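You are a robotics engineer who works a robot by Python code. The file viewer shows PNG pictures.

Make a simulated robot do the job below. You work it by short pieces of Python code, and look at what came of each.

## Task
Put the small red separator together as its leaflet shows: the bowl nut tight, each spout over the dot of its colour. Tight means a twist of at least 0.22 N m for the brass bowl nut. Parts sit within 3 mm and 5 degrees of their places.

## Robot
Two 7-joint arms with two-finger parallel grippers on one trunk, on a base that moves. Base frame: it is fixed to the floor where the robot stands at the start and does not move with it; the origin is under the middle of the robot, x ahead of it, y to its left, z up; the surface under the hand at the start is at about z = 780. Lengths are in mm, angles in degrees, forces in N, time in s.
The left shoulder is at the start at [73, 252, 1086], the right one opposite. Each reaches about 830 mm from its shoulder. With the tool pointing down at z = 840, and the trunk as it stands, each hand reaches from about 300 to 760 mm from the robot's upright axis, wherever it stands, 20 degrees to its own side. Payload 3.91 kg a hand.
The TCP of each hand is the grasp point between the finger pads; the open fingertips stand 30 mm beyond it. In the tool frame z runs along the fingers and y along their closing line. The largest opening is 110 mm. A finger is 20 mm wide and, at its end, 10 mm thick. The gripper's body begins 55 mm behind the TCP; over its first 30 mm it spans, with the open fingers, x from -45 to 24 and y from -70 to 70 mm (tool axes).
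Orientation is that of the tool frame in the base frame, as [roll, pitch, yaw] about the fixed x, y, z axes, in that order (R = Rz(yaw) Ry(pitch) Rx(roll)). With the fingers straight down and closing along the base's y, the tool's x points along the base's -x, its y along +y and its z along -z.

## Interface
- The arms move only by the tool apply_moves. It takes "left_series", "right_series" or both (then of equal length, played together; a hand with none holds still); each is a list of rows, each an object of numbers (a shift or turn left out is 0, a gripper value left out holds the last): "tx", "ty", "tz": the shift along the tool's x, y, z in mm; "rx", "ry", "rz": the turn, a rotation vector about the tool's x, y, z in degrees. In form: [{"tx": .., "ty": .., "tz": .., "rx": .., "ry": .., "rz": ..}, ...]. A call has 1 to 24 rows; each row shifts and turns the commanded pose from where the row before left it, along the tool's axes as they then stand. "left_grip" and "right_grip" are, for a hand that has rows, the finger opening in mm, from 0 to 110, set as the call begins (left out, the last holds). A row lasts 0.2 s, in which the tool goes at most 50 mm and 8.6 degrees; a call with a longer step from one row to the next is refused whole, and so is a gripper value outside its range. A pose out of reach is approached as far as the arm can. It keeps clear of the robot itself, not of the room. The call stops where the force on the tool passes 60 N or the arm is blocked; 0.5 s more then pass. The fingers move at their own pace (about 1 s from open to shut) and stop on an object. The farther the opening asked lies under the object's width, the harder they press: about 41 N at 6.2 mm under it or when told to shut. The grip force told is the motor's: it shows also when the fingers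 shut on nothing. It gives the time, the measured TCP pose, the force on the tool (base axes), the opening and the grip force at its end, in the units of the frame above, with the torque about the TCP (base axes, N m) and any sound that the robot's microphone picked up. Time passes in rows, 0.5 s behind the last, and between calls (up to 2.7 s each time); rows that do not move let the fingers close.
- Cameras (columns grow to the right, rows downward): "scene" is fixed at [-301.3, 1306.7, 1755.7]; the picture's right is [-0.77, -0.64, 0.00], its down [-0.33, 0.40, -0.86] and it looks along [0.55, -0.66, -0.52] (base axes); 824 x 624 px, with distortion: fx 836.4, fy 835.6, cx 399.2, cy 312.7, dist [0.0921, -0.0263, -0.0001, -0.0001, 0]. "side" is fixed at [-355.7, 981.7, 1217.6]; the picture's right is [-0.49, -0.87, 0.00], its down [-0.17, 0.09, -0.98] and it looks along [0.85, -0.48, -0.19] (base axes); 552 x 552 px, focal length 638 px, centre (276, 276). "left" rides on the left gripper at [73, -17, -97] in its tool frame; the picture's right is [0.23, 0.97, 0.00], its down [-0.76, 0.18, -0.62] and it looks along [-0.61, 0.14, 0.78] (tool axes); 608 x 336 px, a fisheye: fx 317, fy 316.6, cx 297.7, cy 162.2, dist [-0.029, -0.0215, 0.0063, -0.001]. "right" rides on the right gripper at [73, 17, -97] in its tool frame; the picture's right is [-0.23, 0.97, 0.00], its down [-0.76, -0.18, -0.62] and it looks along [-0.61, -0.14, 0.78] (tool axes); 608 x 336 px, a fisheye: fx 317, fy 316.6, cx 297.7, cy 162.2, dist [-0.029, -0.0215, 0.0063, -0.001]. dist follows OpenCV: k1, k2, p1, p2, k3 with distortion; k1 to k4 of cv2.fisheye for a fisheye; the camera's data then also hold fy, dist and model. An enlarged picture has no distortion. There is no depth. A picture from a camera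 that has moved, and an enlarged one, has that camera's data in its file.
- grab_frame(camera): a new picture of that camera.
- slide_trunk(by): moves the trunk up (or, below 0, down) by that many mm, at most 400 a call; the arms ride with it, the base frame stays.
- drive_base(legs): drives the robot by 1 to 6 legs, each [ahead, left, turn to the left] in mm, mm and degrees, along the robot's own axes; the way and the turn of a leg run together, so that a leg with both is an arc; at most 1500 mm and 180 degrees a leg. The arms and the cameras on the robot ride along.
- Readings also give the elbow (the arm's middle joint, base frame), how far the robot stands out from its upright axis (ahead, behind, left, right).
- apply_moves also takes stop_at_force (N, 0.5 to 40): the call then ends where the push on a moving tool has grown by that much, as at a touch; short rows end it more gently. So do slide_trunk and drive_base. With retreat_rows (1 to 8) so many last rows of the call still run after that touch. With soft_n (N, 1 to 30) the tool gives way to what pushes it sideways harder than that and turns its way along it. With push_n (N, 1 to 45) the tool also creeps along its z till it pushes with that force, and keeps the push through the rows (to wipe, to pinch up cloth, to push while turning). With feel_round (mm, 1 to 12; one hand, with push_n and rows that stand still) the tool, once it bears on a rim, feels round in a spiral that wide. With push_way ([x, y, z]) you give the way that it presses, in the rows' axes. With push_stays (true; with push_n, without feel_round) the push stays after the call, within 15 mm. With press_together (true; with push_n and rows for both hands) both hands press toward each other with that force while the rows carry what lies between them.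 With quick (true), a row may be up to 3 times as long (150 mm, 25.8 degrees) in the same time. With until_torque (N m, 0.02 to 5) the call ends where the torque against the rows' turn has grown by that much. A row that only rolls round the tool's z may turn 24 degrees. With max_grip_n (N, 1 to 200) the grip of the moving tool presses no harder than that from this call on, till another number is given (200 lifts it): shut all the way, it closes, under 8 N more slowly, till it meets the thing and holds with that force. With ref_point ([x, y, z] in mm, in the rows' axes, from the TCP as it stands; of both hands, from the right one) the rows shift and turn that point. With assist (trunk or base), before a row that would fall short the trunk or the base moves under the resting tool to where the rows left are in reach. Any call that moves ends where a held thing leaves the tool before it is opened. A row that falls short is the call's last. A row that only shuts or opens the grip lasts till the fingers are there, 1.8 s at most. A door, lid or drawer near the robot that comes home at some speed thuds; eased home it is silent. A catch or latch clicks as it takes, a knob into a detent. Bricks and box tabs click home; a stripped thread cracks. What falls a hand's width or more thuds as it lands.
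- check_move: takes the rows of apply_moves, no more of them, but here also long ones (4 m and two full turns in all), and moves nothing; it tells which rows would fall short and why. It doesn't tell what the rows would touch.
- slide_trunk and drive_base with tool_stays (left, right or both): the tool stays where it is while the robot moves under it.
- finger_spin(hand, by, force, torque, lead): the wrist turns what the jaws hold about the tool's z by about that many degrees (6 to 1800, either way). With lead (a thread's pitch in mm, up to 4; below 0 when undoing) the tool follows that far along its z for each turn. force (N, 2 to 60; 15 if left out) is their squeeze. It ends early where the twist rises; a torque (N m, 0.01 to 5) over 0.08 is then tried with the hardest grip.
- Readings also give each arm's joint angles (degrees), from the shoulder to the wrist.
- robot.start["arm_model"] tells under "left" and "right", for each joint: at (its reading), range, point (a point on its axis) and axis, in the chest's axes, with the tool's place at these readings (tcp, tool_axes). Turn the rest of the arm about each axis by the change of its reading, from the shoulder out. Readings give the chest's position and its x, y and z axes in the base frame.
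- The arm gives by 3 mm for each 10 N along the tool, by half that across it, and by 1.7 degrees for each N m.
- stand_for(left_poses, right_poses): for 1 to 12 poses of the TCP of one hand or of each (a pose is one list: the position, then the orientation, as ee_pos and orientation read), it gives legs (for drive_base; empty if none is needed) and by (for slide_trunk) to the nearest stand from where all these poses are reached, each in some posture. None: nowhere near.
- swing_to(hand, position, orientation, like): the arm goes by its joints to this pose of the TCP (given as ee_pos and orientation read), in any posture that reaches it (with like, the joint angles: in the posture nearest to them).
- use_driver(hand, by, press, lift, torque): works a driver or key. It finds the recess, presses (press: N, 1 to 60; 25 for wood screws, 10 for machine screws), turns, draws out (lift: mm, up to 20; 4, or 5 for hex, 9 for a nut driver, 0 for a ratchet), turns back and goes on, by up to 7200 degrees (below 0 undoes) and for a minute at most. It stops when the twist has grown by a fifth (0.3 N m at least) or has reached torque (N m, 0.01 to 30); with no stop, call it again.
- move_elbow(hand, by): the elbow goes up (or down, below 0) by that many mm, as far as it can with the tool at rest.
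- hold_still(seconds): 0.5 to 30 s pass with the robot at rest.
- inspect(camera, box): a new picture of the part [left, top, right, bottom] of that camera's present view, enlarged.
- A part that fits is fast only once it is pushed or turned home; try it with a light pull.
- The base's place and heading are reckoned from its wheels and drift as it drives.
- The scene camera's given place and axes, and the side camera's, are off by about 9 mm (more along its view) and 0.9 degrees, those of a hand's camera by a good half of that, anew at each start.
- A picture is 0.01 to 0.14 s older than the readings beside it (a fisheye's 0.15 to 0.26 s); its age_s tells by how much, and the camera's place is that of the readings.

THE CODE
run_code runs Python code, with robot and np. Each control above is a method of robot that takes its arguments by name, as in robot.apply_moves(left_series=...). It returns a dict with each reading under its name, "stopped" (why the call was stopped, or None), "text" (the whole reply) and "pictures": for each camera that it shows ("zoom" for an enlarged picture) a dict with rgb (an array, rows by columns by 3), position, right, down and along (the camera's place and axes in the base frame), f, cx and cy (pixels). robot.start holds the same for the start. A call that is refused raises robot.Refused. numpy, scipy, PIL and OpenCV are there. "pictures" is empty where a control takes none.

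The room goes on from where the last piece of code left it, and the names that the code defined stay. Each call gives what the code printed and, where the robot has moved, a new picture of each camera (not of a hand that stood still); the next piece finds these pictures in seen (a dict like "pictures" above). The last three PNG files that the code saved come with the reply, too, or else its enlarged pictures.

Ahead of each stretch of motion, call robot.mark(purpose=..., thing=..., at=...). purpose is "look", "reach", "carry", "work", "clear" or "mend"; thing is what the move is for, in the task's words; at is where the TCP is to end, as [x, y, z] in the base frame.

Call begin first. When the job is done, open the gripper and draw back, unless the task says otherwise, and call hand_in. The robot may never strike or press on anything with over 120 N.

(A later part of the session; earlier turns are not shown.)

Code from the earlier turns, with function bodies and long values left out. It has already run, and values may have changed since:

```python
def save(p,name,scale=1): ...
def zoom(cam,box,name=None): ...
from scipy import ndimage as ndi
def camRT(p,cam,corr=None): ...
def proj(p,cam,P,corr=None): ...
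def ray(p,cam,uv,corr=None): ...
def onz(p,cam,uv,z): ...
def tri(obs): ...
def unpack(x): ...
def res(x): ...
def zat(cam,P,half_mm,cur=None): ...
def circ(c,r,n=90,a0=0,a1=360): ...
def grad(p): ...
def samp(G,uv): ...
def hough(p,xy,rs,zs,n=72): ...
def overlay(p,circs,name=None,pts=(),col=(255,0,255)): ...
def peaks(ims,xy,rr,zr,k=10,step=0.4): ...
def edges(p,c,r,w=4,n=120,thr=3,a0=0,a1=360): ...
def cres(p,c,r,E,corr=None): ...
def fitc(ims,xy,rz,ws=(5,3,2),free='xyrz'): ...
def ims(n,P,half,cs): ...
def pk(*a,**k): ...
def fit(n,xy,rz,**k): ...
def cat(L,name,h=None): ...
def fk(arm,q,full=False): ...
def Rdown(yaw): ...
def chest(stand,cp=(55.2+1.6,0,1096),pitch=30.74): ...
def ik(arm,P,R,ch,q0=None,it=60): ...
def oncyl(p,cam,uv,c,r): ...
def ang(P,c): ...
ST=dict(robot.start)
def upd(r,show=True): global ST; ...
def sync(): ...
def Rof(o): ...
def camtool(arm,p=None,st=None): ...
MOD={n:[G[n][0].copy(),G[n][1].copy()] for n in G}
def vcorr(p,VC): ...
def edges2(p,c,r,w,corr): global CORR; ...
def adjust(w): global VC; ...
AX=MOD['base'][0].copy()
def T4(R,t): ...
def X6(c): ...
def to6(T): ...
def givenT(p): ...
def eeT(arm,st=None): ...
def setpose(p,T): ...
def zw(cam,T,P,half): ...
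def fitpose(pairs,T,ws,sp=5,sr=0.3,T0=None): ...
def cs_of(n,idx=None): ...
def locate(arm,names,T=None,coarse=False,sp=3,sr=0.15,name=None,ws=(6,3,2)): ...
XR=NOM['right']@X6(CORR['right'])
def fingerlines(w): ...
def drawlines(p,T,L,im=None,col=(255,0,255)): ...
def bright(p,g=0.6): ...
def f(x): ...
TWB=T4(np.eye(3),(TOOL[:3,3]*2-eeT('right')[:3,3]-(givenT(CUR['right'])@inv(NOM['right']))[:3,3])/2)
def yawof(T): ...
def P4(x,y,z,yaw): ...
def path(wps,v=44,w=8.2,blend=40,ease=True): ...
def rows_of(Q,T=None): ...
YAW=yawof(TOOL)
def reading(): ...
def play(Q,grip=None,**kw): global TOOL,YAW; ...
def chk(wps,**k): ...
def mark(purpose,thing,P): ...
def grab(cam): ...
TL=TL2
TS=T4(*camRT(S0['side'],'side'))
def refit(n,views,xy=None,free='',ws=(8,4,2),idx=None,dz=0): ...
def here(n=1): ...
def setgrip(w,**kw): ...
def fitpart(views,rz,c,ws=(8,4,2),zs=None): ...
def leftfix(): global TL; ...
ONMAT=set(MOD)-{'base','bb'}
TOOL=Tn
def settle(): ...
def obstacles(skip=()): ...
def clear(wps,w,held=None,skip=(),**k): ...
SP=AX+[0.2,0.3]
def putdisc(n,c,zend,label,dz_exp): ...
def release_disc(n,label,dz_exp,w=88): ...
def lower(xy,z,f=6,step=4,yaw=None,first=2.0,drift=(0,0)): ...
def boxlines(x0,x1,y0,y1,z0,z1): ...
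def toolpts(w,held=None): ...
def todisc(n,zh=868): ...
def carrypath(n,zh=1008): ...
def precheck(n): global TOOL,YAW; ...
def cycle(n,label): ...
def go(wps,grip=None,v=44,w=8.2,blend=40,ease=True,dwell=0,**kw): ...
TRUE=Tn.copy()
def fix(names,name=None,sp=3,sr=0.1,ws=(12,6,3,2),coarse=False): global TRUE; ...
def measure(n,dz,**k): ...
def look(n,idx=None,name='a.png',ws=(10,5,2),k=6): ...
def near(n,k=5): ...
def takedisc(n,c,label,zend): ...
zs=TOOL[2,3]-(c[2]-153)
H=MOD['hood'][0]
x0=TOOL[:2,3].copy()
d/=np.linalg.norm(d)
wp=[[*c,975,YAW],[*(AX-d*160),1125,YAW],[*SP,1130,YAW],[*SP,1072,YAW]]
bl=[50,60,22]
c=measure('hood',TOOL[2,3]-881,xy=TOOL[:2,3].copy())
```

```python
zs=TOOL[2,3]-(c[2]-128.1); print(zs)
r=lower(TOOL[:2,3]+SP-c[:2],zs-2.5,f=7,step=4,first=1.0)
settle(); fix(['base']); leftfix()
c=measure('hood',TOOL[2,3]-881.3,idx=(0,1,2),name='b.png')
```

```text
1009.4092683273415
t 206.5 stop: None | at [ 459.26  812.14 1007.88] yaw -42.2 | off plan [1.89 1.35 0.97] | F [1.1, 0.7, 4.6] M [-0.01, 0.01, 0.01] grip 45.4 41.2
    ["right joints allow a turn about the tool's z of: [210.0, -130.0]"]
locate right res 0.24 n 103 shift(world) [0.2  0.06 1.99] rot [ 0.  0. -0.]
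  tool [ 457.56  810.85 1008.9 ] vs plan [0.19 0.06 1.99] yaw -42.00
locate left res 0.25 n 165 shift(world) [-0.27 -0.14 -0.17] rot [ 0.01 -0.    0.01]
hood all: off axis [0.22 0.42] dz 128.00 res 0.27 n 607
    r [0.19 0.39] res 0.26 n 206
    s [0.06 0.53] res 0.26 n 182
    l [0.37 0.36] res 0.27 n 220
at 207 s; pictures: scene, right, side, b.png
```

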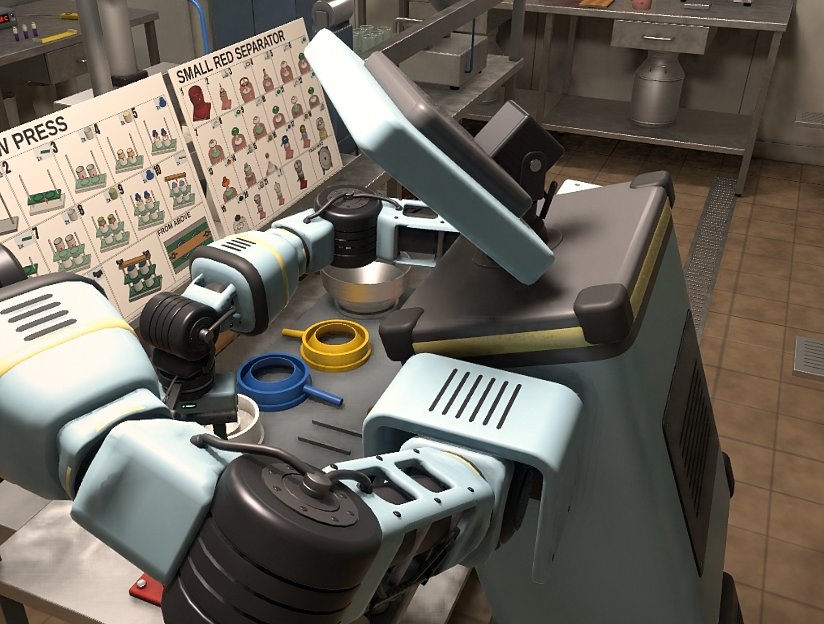

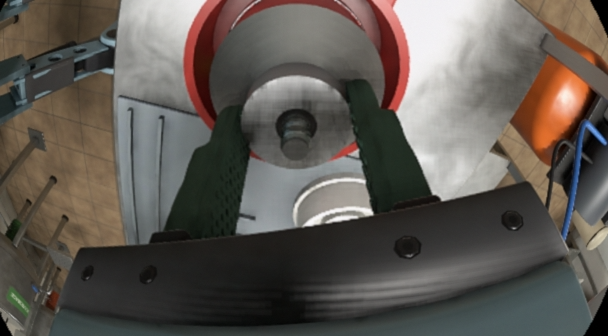

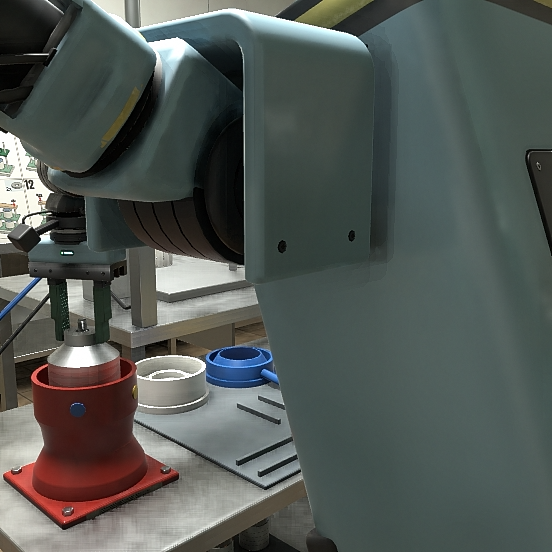

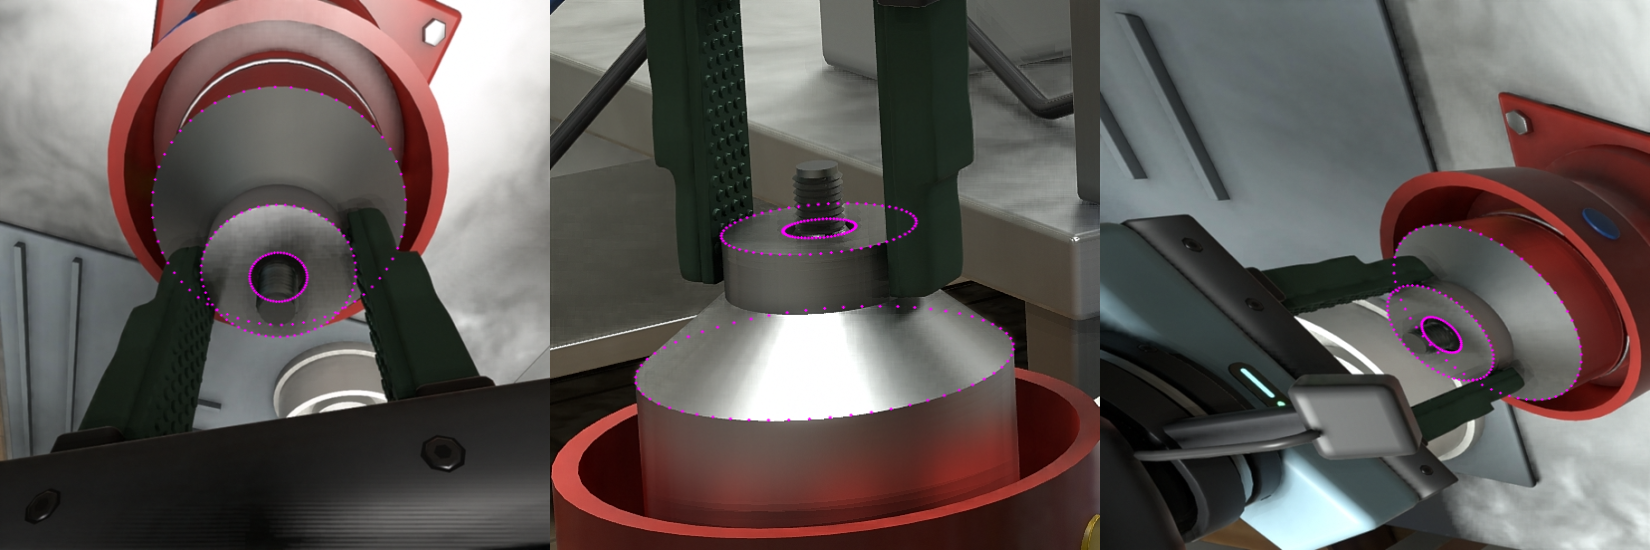

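```python
th=bright(zw('side',TS,[*SP,1000],14)); save(th,'b.png',1.3)
zs_=np.arange(990,1009,0.05); 
t_=TS[:3,3]; dd=(t_[:2]-SP)/np.linalg.norm(t_[:2]-SP)
uv=proj(th,'w',np.c_[np.tile(SP+dd*5.6,(len(zs_),1)),zs_]); prof=samp(th['rgb'].mean(2).astype(np.float32),uv[None])[0]
prof=prof-ndi.gaussian_filter1d(prof,25); m_=(zs_>993)&(zs_<1005)
ps=np.arange(1,4,0.01); A=[abs(np.sum(prof[m_]*np.exp(2j*np.pi*zs_[m_]/p))) for p in ps]; print('pitch',ps[np.argmax(A)])
mark('clear','bowl hood',[*AX,1058]); setgrip(54); TOOL[2,3]-=1.7
STACK=[(66,936.5),(45,958),(35,968),(23,991.5),(6,1008)]
N=MOD['nut'][0]
x0=TOOL[:2,3].copy(); d=N-x0; d/=np.linalg.norm(d)
wp=[[*x0,1058,YAW],[*(x0+d*120),1045,YAW],[*N,910,YAW],[*N,862,YAW]]; bl=[25,60,30]
clear(wp+[[*N,822.5,YAW]],54,skip=('nut','sep'),blend=bl+[5])
mark('reach','brass bowl nut',[*N,822.5])
r=go(wp,blend=bl,dwell=3)
c,e,m=look('nut')
```

```text
pitch 1.7000000000000006
t 208.0 stop: None grip 54.5 0.1 F [-0.3, -0.9, -0.3] M [0.02, 0.0, 0.02]
rows 15 clearance {}
t 211.7 stop: None | at [503.76 402.74 860.48] yaw -42.2 | off plan [-0.75  0.31 -1.52] | F [0.7, 0.4, 0.3] M [-0.03, -0.01, -0.01] grip 54.5 0.1
    ["right joints allow a turn about the tool's z of: [230.0, -120.0]"]
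locate right res 0.39 n 189 shift(world) [ 0.04 -0.46 -1.52] rot [ 0.   -0.01 -0.02]
  tool [504.52 401.95 860.48] vs plan [ 0.02 -0.47 -1.52] yaw -41.99
nut at [504.51 402.43] moved [0.01 0.  ] res 0.66 n 94
at 212 s; pictures: scene, right, side, b.png, a.png
```

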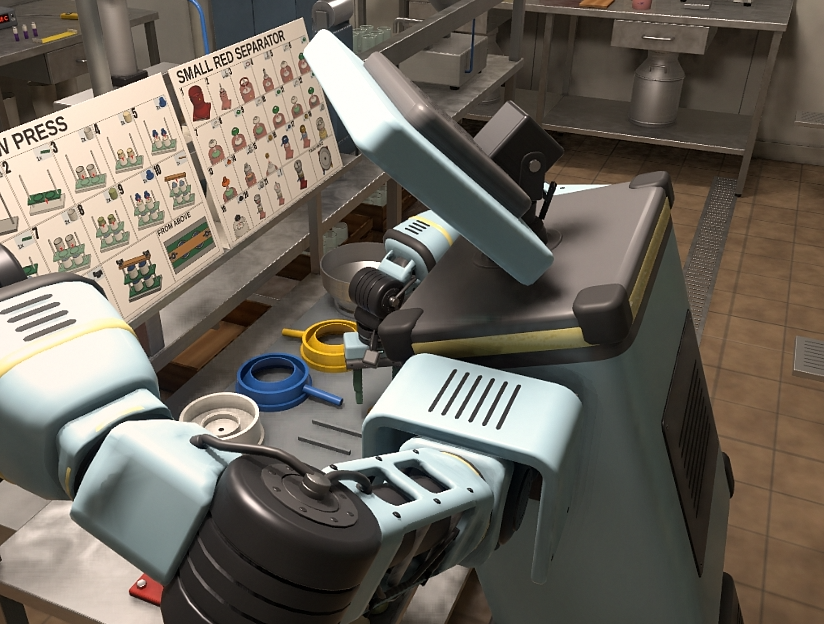

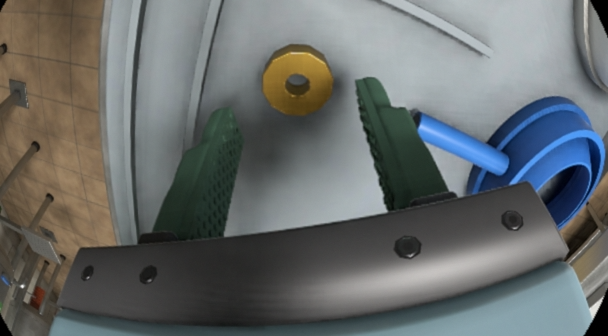

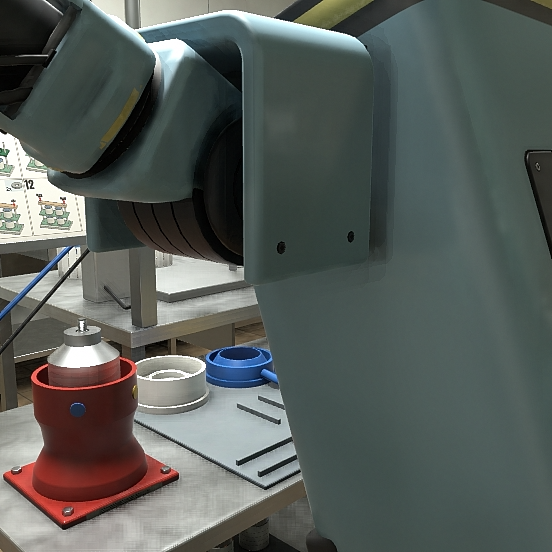

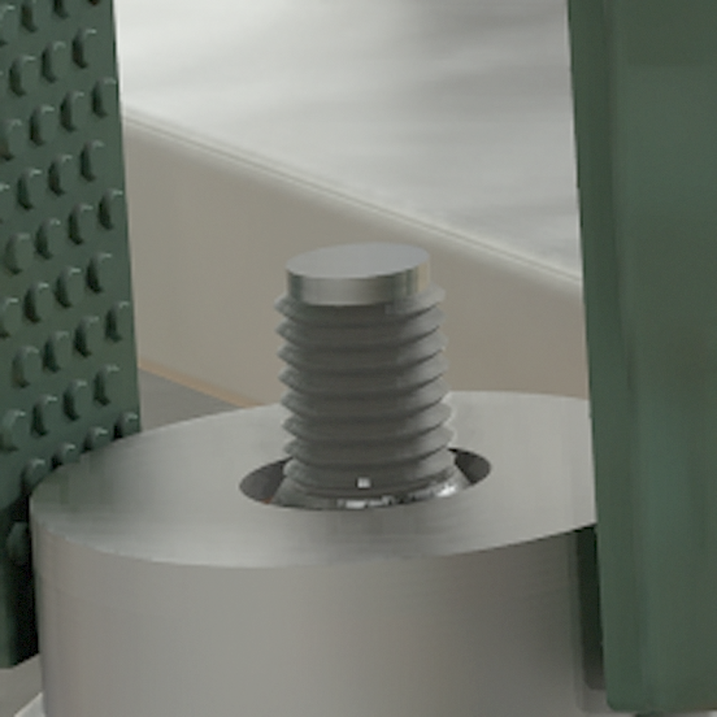

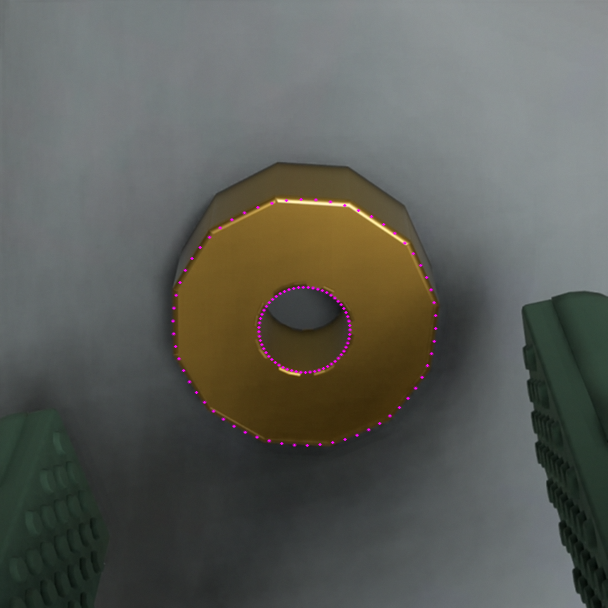

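```python
v=zw('right',TRUE@XR,[*MOD['nut'][0],MOD['nut'][1][:,1].mean()],18.3*1.3+15)
Pn=onz(v,'w',[(277,199),(348,204),(407,243),(437,304),(210,232),(176,287),(176,353),(209,408)],803.2)
a_=np.array([ang(p,c) for p in Pn]); print(a_%30,np.linalg.norm(Pn[:,:2]-c,axis=1))
flat=np.degrees(np.angle(np.mean(np.exp(1j*np.radians(a_*12)))))/12+15
YN=YAW+((flat-(YAW+90)+15)%30-15); print('yaw',YAW,'->',YN)
go([[*c,850,YN],[*c,822.5,YN]],v=20,blend=5)
setgrip(0,max_grip_n=25)
assert 33<ST['right_grip_width']<39
ONMAT.discard('nut')
d=AX-c; d/=np.linalg.norm(d)
wp=[[*c,905,YN],[*(AX-d*130),1066,YN],[*SP,1070,YN],[*SP,1048,YN]]; bl=[45,60,16]
clear(wp[:-1],36,held=(0,0,18,33),blend=bl)
mark('carry','brass bowl nut',[*SP,1038])
r=go(wp,blend=bl,dwell=3)
MOD['hoodS']=[AX+[0.22,0.42],MOD['hood'][1][:3]+[0,128.0]]
fix(['base','hoodS']); leftfix()
c=measure('nut',TOOL[2,3]-822.5,xy=TOOL[:2,3].copy())
```

```text
[15.52 16.61 16.88 16.65 16.48 14.86 15.55 15.98] [18.56 18.5  18.5  18.72 18.62 18.54 18.46 18.51]
yaw -42.0 -> -28.933406619673107
t 213.2 stop: None | at [504.36 403.84 824.88] yaw -28.9 | off plan [-0.16  1.4   2.38] | F [-0.3, 0.3, -0.2] M [0.0, -0.02, 0.0] grip 54.5 0.0
    ["right joints allow a turn about the tool's z of: [240.0, -110.0]"]
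t 214.4 stop: None grip 36.2 23.2 F [-0.8, -0.6, -0.6] M [-0.03, 0.01, 0.0]
rows 15 clearance {}
t 218.1 stop: None | at [ 458.26  813.34 1048.58] yaw -28.9 | off plan [0.78 2.6  0.58] | F [0.1, 0.1, -0.7] M [0.01, -0.01, 0.04] grip 36.2 23.7
    ["right joints allow a turn about the tool's z of: [230.0, -110.0]"]
locate right res 0.25 n 180 shift(world) [-0.69  0.41  0.76] rot [-0.   -0.01 -0.01]
  tool [ 456.78  811.12 1048.76] vs plan [-0.7   0.39  0.76] yaw -28.93
locate left res 0.25 n 264 shift(world) [0.29 0.03 0.17] rot [-0.  0. -0.]
nut all: off axis [-0.44  0.56] dz 224.84 res 0.75 n 256
    r [-0.5   0.51] res 0.49 n 123
    s [-0.23  1.3 ] res 0.54 n 93
    l [-0.07  0.72] res 0.27 n 129
at 218 s; pictures: scene, right, side, a.png
```

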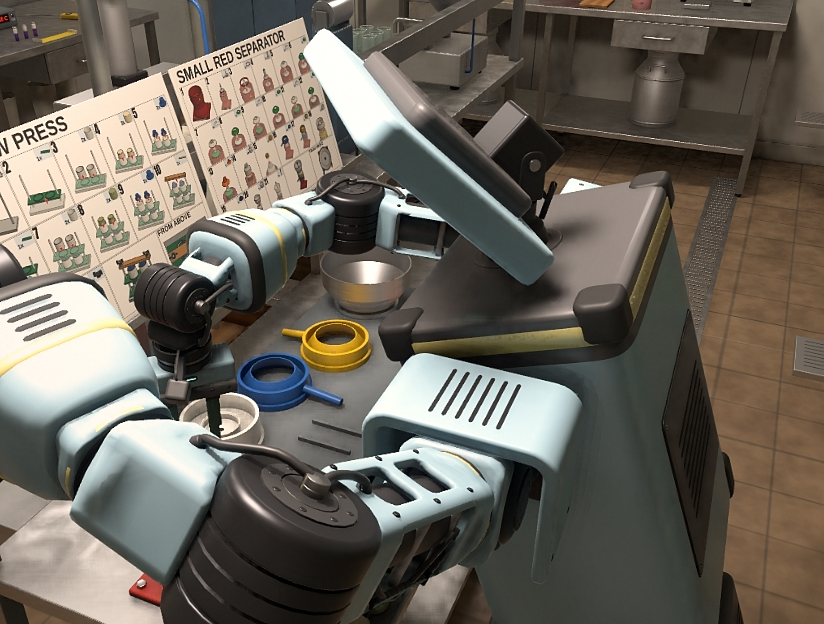

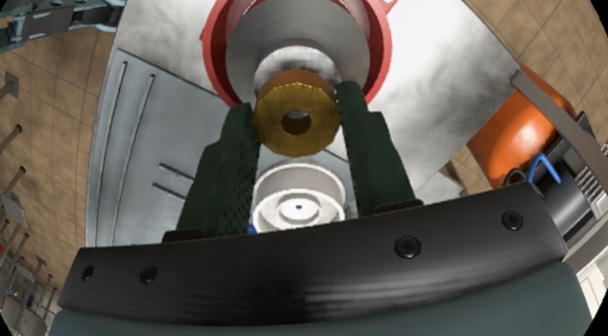

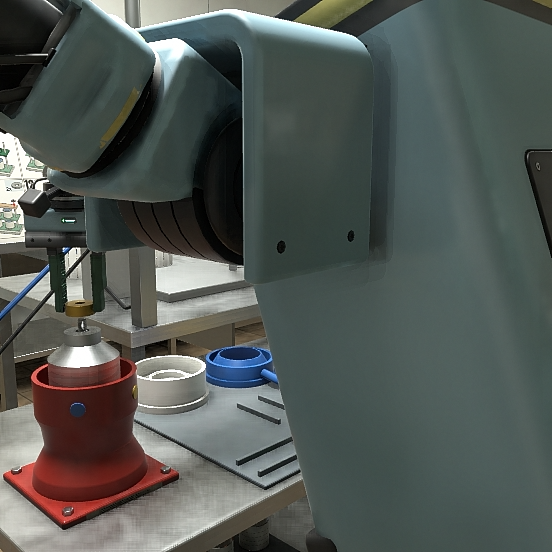

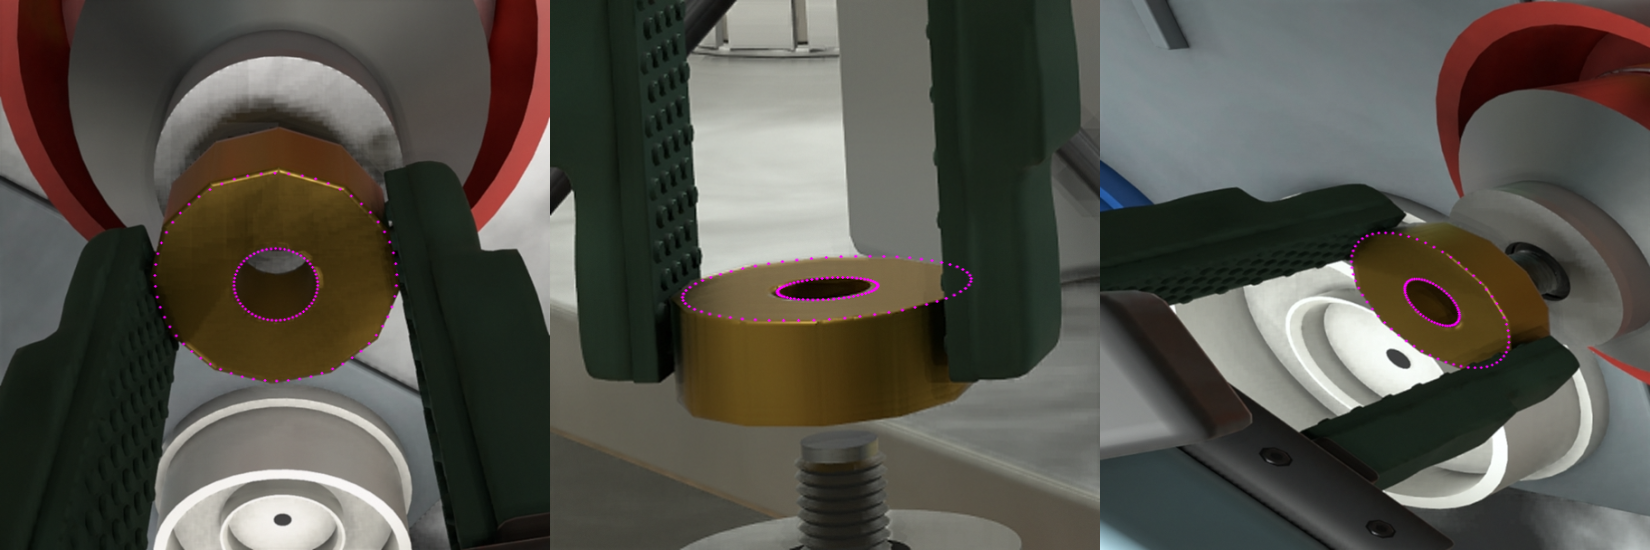

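```python
sv=bright(zw('side',TS,[*SP,1017],25)); lv=bright(zw('left',TL,[*SP,1012],30)); rv=zw('right',TRUE@XR,[*SP,1028],25)
tip_s=fitpart([sv],np.array([(4.95,1007.8)]),[*SP,0],ws=(5,3,2),zs=1); tip_th=fitpart([th],np.array([(4.95,1007.8)]),[*SP,0],ws=(5,3,2),zs=1)
print('tip',tip_s[0][:2]-AX,tip_th[0][:2]-AX)
for nm,vv in(('s',sv),('l',lv),('r',rv)):
    h=fitpart([vv],np.array([(6.35,803.3)]),c,ws=(6,3,2),zs=1); print('hole',nm,h[0][:2]-AX,h[1:])
lat=np.array([-(SP-TS[:2,3])[1],(SP-TS[:2,3])[0]]); lat/=np.linalg.norm(lat); print(lat)
cat([overlay(p,[([*c[:2],803.3+c[2]],6.35),([*c[:2],789.4+c[2]],18.5),([*SP,1007.8],4.95)]) for p in(sv,lv)],'a.png',h=700)
```

```text
tip [ 1.25 -0.28] [-2.02  0.58]
hole s [-0.26  1.45] (0.29383616023365633, 82)
hole l [-0.11  0.74] (0.24296650375397638, 91)
hole r [-0.56  0.57] (0.5349936422028335, 84)
[0.21 0.98]
at 218 s; pictures: a.png
```

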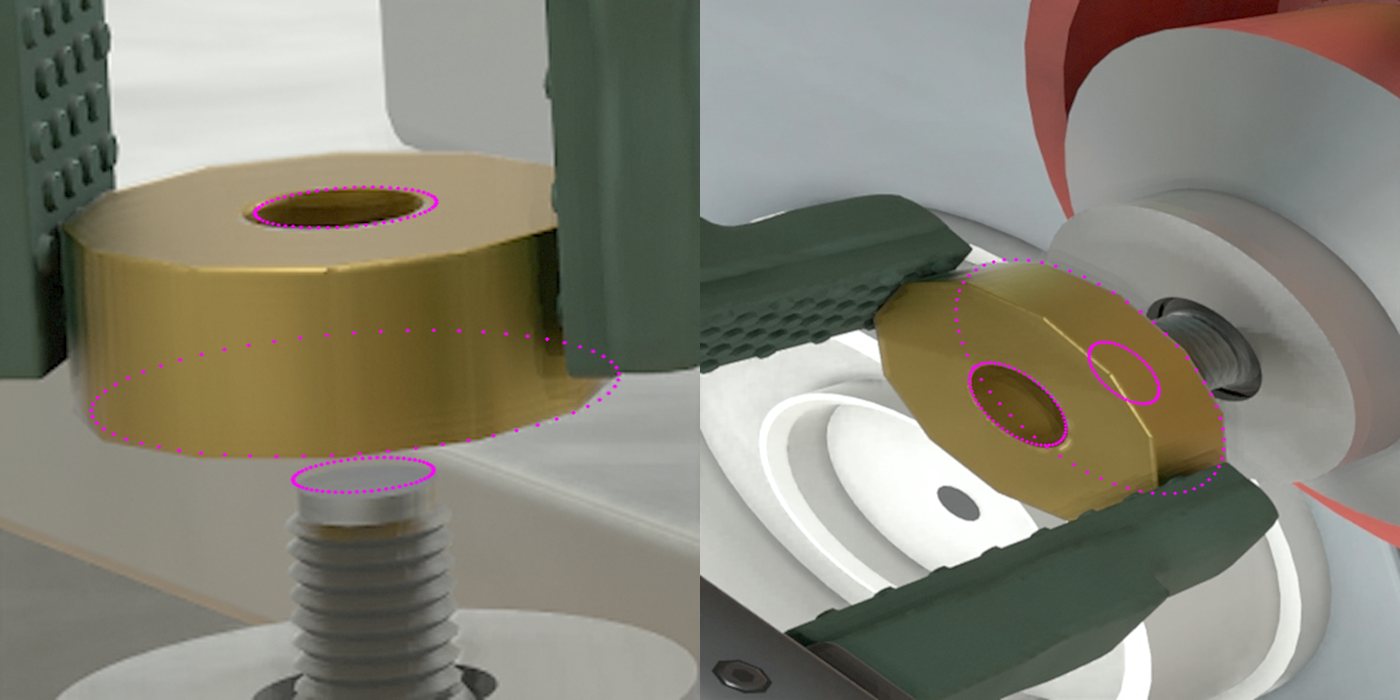

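```python
settle(); fix(['base','hoodS']); leftfix()
c=measure('nut',TOOL[2,3]-823.9,xy=TOOL[:2,3].copy(),name=None)
sv=bright(zw('side',TS,[*SP,1017],25)); lv=bright(zw('left',TL,[*SP,1012],30)); rv=zw('right',TRUE@XR,[*SP,1028],25)
for nm,vv in(('s',sv),('l',lv),('r',rv)):
    h=fitpart([vv],np.array([(6.35,803.3)]),c,ws=(6,3,2),zs=1); print('hole',nm,h[0][:2]-AX,h[1:])
cat([overlay(p,[([*c[:2],803.3+c[2]],6.35),([*c[:2],789.4+c[2]],18.5),([*SP,1007.8],4.95)]) for p in(sv,lv)],'a.png',h=700)
```

```text
locate right res 0.25 n 182 shift(world) [-0.22  0.57 -0.26] rot [-0.   -0.02 -0.01]
  tool [ 456.54  811.66 1048.51] vs plan [-0.24  0.54 -0.26] yaw -28.93
locate left res 0.25 n 263 shift(world) [-0.01  0.08  0.07] rot [-0. -0. -0.]
nut all: off axis [-0.85  1.23] dz 224.95 res 0.65 n 288
    r [-0.92  1.22] res 0.44 n 122
    s [-0.75  1.52] res 0.44 n 105
    l [-0.44  1.14] res 0.32 n 127
hole s [-0.91  1.53] (0.28430821981060406, 78)
hole l [-0.46  1.19] (0.23111415259938425, 91)
hole r [-0.98  1.27] (0.2697727786624192, 85)
at 219 s; pictures: scene, side, a.png
```

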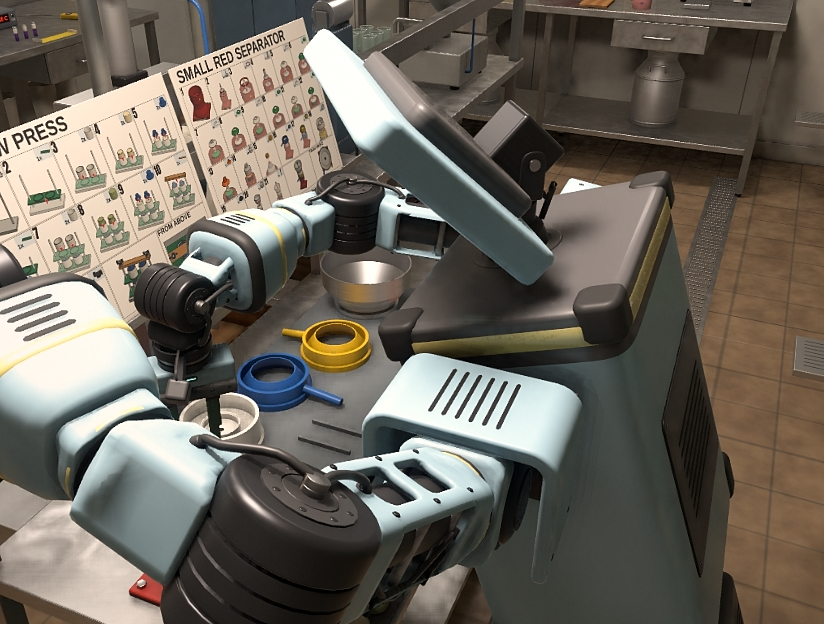

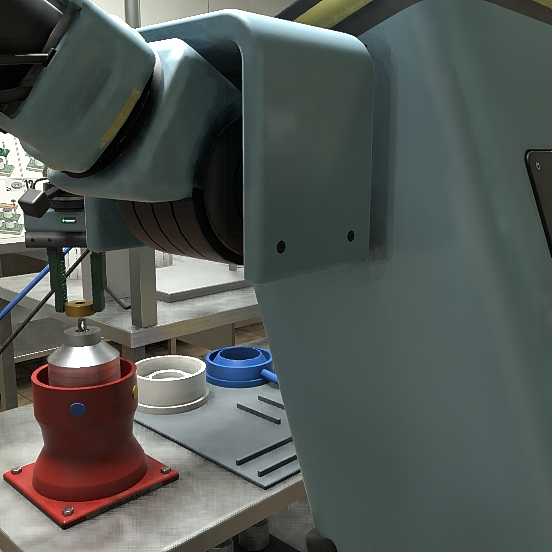

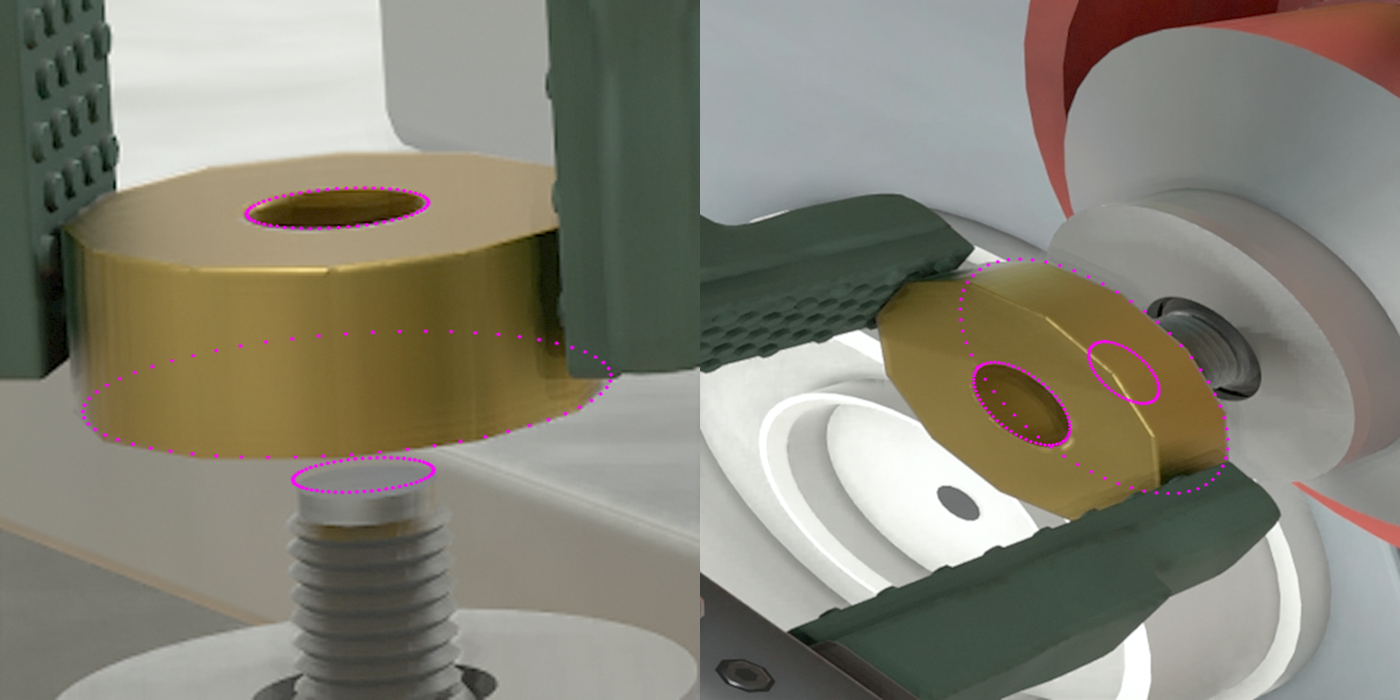

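```python
r=lower(TOOL[:2,3]+[1.0,-1.2],1035.5,f=4,step=1.5,first=1.0)
settle(); fix(['base','hoodS']); leftfix()
c=measure('nut',TOOL[2,3]-823.6,xy=TOOL[:2,3].copy(),name='b.png'); print('nut bottom',789.5+c[2])
```

```text
t 221.0 stop: None | at [ 459.06  812.74 1035.38] yaw -28.9 | off plan [ 1.51  2.27 -0.12] | F [0.0, 0.5, -1.2] M [0.01, 0.04, 0.01] grip 36.2 22.8
    ["right joints allow a turn about the tool's z of: [230.0, -110.0]"]
locate right res 0.25 n 194 shift(world) [ 1.11 -0.18 -0.14] rot [-0.   -0.01 -0.01]
  tool [ 458.64  810.26 1035.37] vs plan [ 1.09 -0.2  -0.13] yaw -28.93
locate left res 0.25 n 276 shift(world) [-0.02  0.07 -0.04] rot [0. 0. 0.]
nut all: off axis [ 1.15 -0.12] dz 211.86 res 0.63 n 299
    r [ 1.1  -0.14] res 0.27 n 129
    s [1.2  0.04] res 0.30 n 96
    l [ 1.57 -0.18] res 0.33 n 125
nut bottom 1001.3593949325867
at 221 s; pictures: scene, right, side, b.png
```

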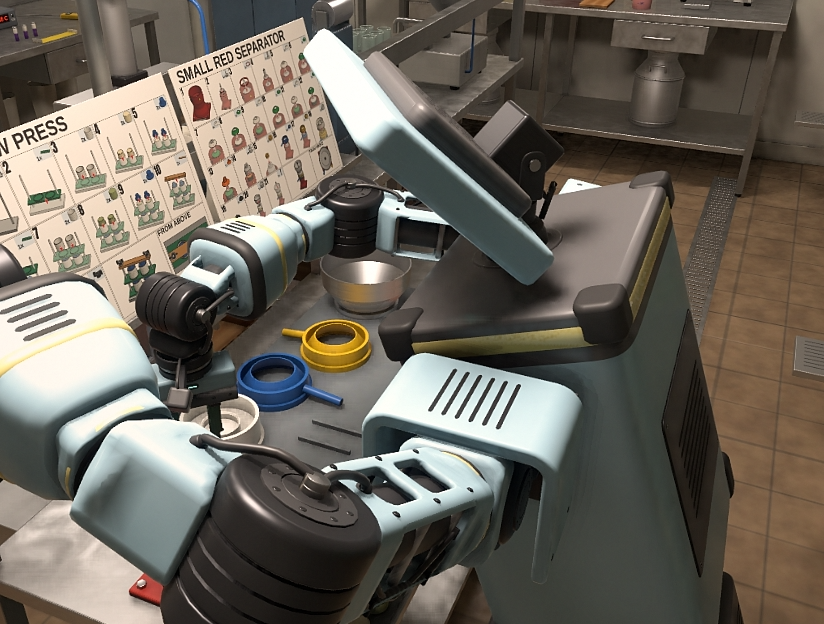

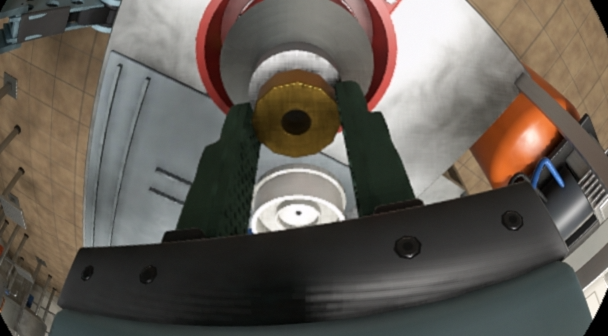

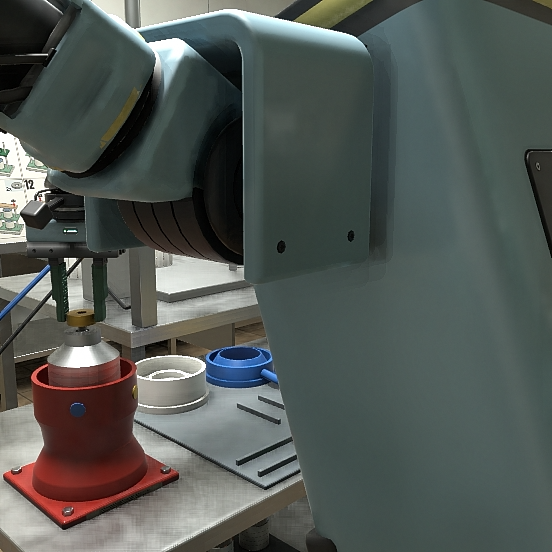

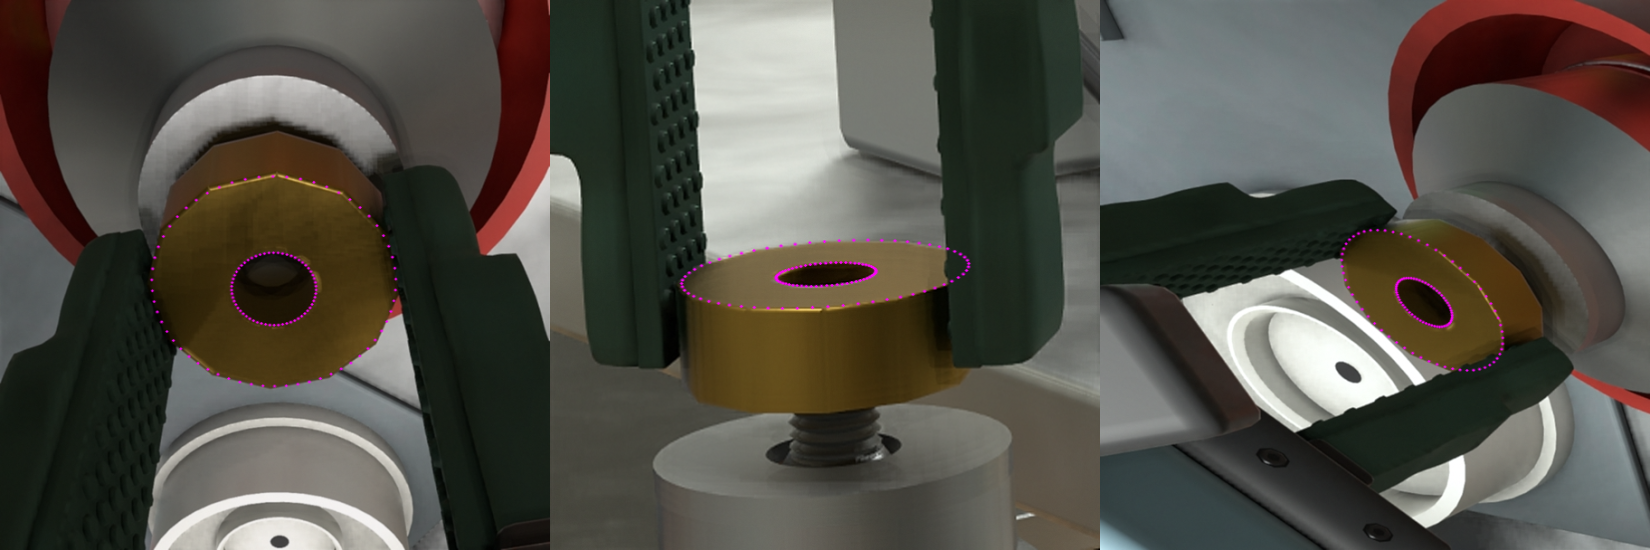

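```python
r=lower(TOOL[:2,3]+[-0.8,0.2],1025.5,f=4,step=1.2,first=0.5)
settle(); fix(['base','hoodS']); leftfix()
c=measure('nut',TOOL[2,3]-823.5,xy=TOOL[:2,3].copy(),name='b.png'); print('nut bottom',789.5+c[2],ST['right_wrist_force'])
```

```text
t 222.9 stop: stopped in row 4 (right hand): the force on the tool changed by as much as was asked; the commanded pose now lies on the row's line, as far along as the tool got | at [ 458.86  812.24 1032.48] yaw -28.9 | off plan [1.02 1.77 6.98] | F [-0.9, -0.7, -2.9] M [0.01, 0.0, -0.01] grip 36.2 23.3
    ["right joints allow a turn about the tool's z of: [230.0, -110.0]", "stopped in row 4 (right hand): the force on the tool changed by as much as was asked; the commanded pose now lies on the row's line, as far along as the tool got"]
locate right res 0.46 n 189 shift(world) [-1.05 -1.94  0.1 ] rot [ 0.01 -0.04 -0.03]
  tool [ 457.72  810.25 1032.56] vs plan [-1.13 -1.99  0.09] yaw -28.94
locate left res 0.25 n 259 shift(world) [-0.01  0.02  0.14] rot [-0.   -0.   -0.01]
nut all: off axis [ 0.3  -0.23] dz 208.86 res 0.50 n 351
    r [ 0.26 -0.24] res 0.25 n 129
    s [0.38 0.02] res 0.48 n 98
    l [ 0.51 -0.3 ] res 0.28 n 133
nut bottom 998.363943817708 [-0.3, 0.5, -3.7]
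at 223 s; pictures: scene, right, side, b.png
```

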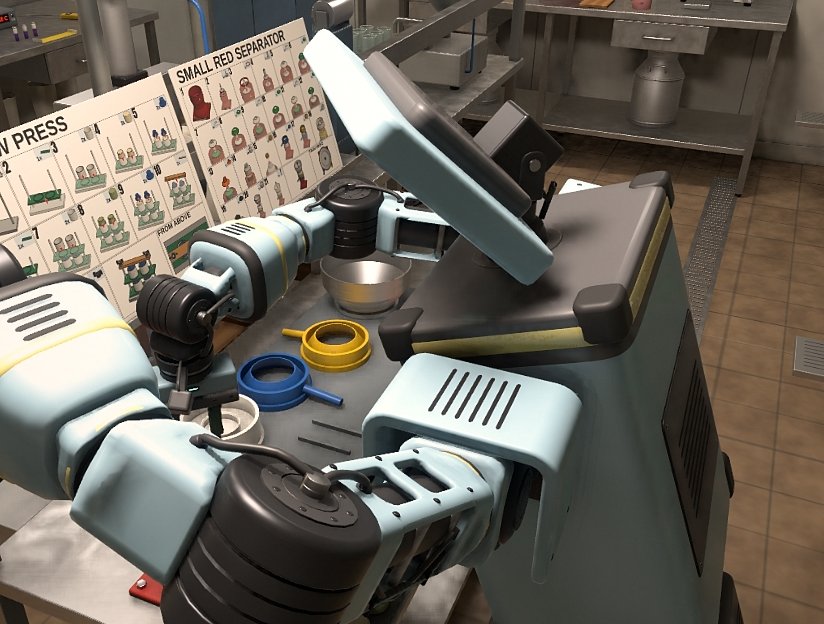

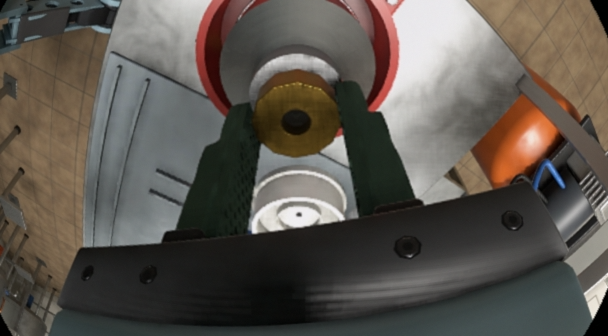

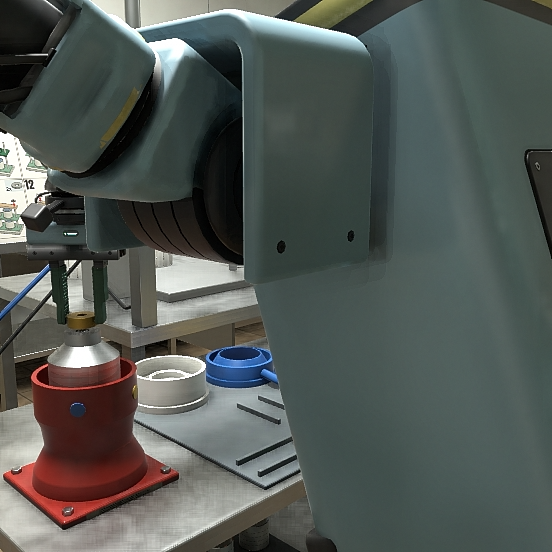

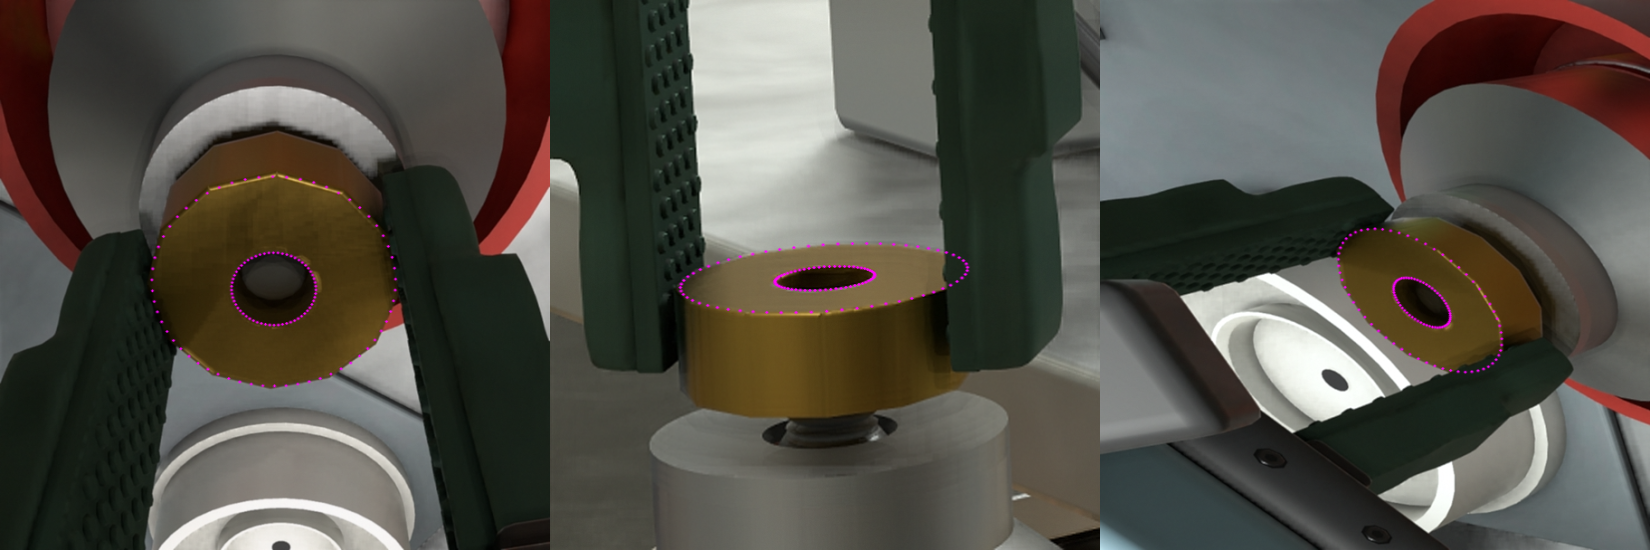

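```python
mark('work','brass bowl nut',[*SP,1025.5])
r=upd(robot.finger_spin(hand='right',by=540,force=15,torque=0.32,lead=1.75)); print(r['text'])
def resync():
    global TOOL,YAW
    A=TWB@eeT('right'); y=yawof(A)+0.1; TOOL=T4(Rdown(y),A[:3,3]+[-0.4,-1.7,0.2]); YAW+=(y-YAW+180)%360-180
resync(); settle(); fix(['base','hoodS']); leftfix()
c=measure('nut',206.2,xy=SP,name='b.png'); print('nut bottom',789.5+c[2],ST['right_wrist_force'])
```

```text
t 253.0 stopped None
t: 253.0
left_ee_pos: [279.3, 1093.0, 1233.8]
left_orientation: [-180.0, 0.0, -162.8]
left_wrist_force: [-0.2, -0.7, 0.6]
left_mean force: [-0.1, -0.16, -0.22]
left_moment: [0.02, -0.02, 0.01]
left_grip_width: 110.2
left_grip_force: 0.0
left_joint angles: [19.8, 119.5, 17.2, 104.6, 123.1, -97.1, 21.4]
left_elbow: [-25.7, 1090.8, 1372.5]
right_ee_pos: [455.8, 808.5, 1027.7]
right_orientation: [179.4, 0.0, -29.3]
right_wrist_force: [0.0, 0.1, -0.3]
right_mean force: [-0.16, 0.05, -0.01]
right_moment: [-0.02, 0.01, 0.03]
right_grip_width: 55.6
right_grip_force: 0.0
right_joint angles: [116.2, -9.1, -94.8, 71.1, -81.7, 87.0, 126.2]
right_elbow: [463.7, 500.3, 1233.3]
trunk travel left (down, up): [-453.0, 61.0]
robot x, y, heading: [65.9, 557.3, 17.4]
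stands out: [509.0, 280.0, 614.0, 315.0]
chest position: [89.2, 563.4, 1205.5]
chest axes: [[0.8987, 0.2785, -0.3389], [-0.296, 0.9552, 0.0], [0.3238, 0.1003, 0.9408]]
fingers rolled: 540.0
strokes: 4
locate right res 0.49 n 158 shift(world) [-0.62  0.39 -0.48] rot [-0.    0.04  0.03]
  tool [ 456.88  810.27 1029.51] vs plan [-0.68  0.34 -0.47] yaw 150.80
locate left res 0.25 n 268 shift(world) [-0.17  0.01  0.  ] rot [ 0. -0. -0.]
nut all: off axis [-0.19 -0.24] dz 206.30 res 0.66 n 227
    r [-0.21 -0.29] res 0.40 n 113
    s [0.14 0.31] res 0.61 n 98
    l [0.54 0.05] res 0.28 n 135
nut bottom 995.7965124685021 [0.0, -0.3, -0.1]
at 254 s; pictures: scene, right, side, b.png
```

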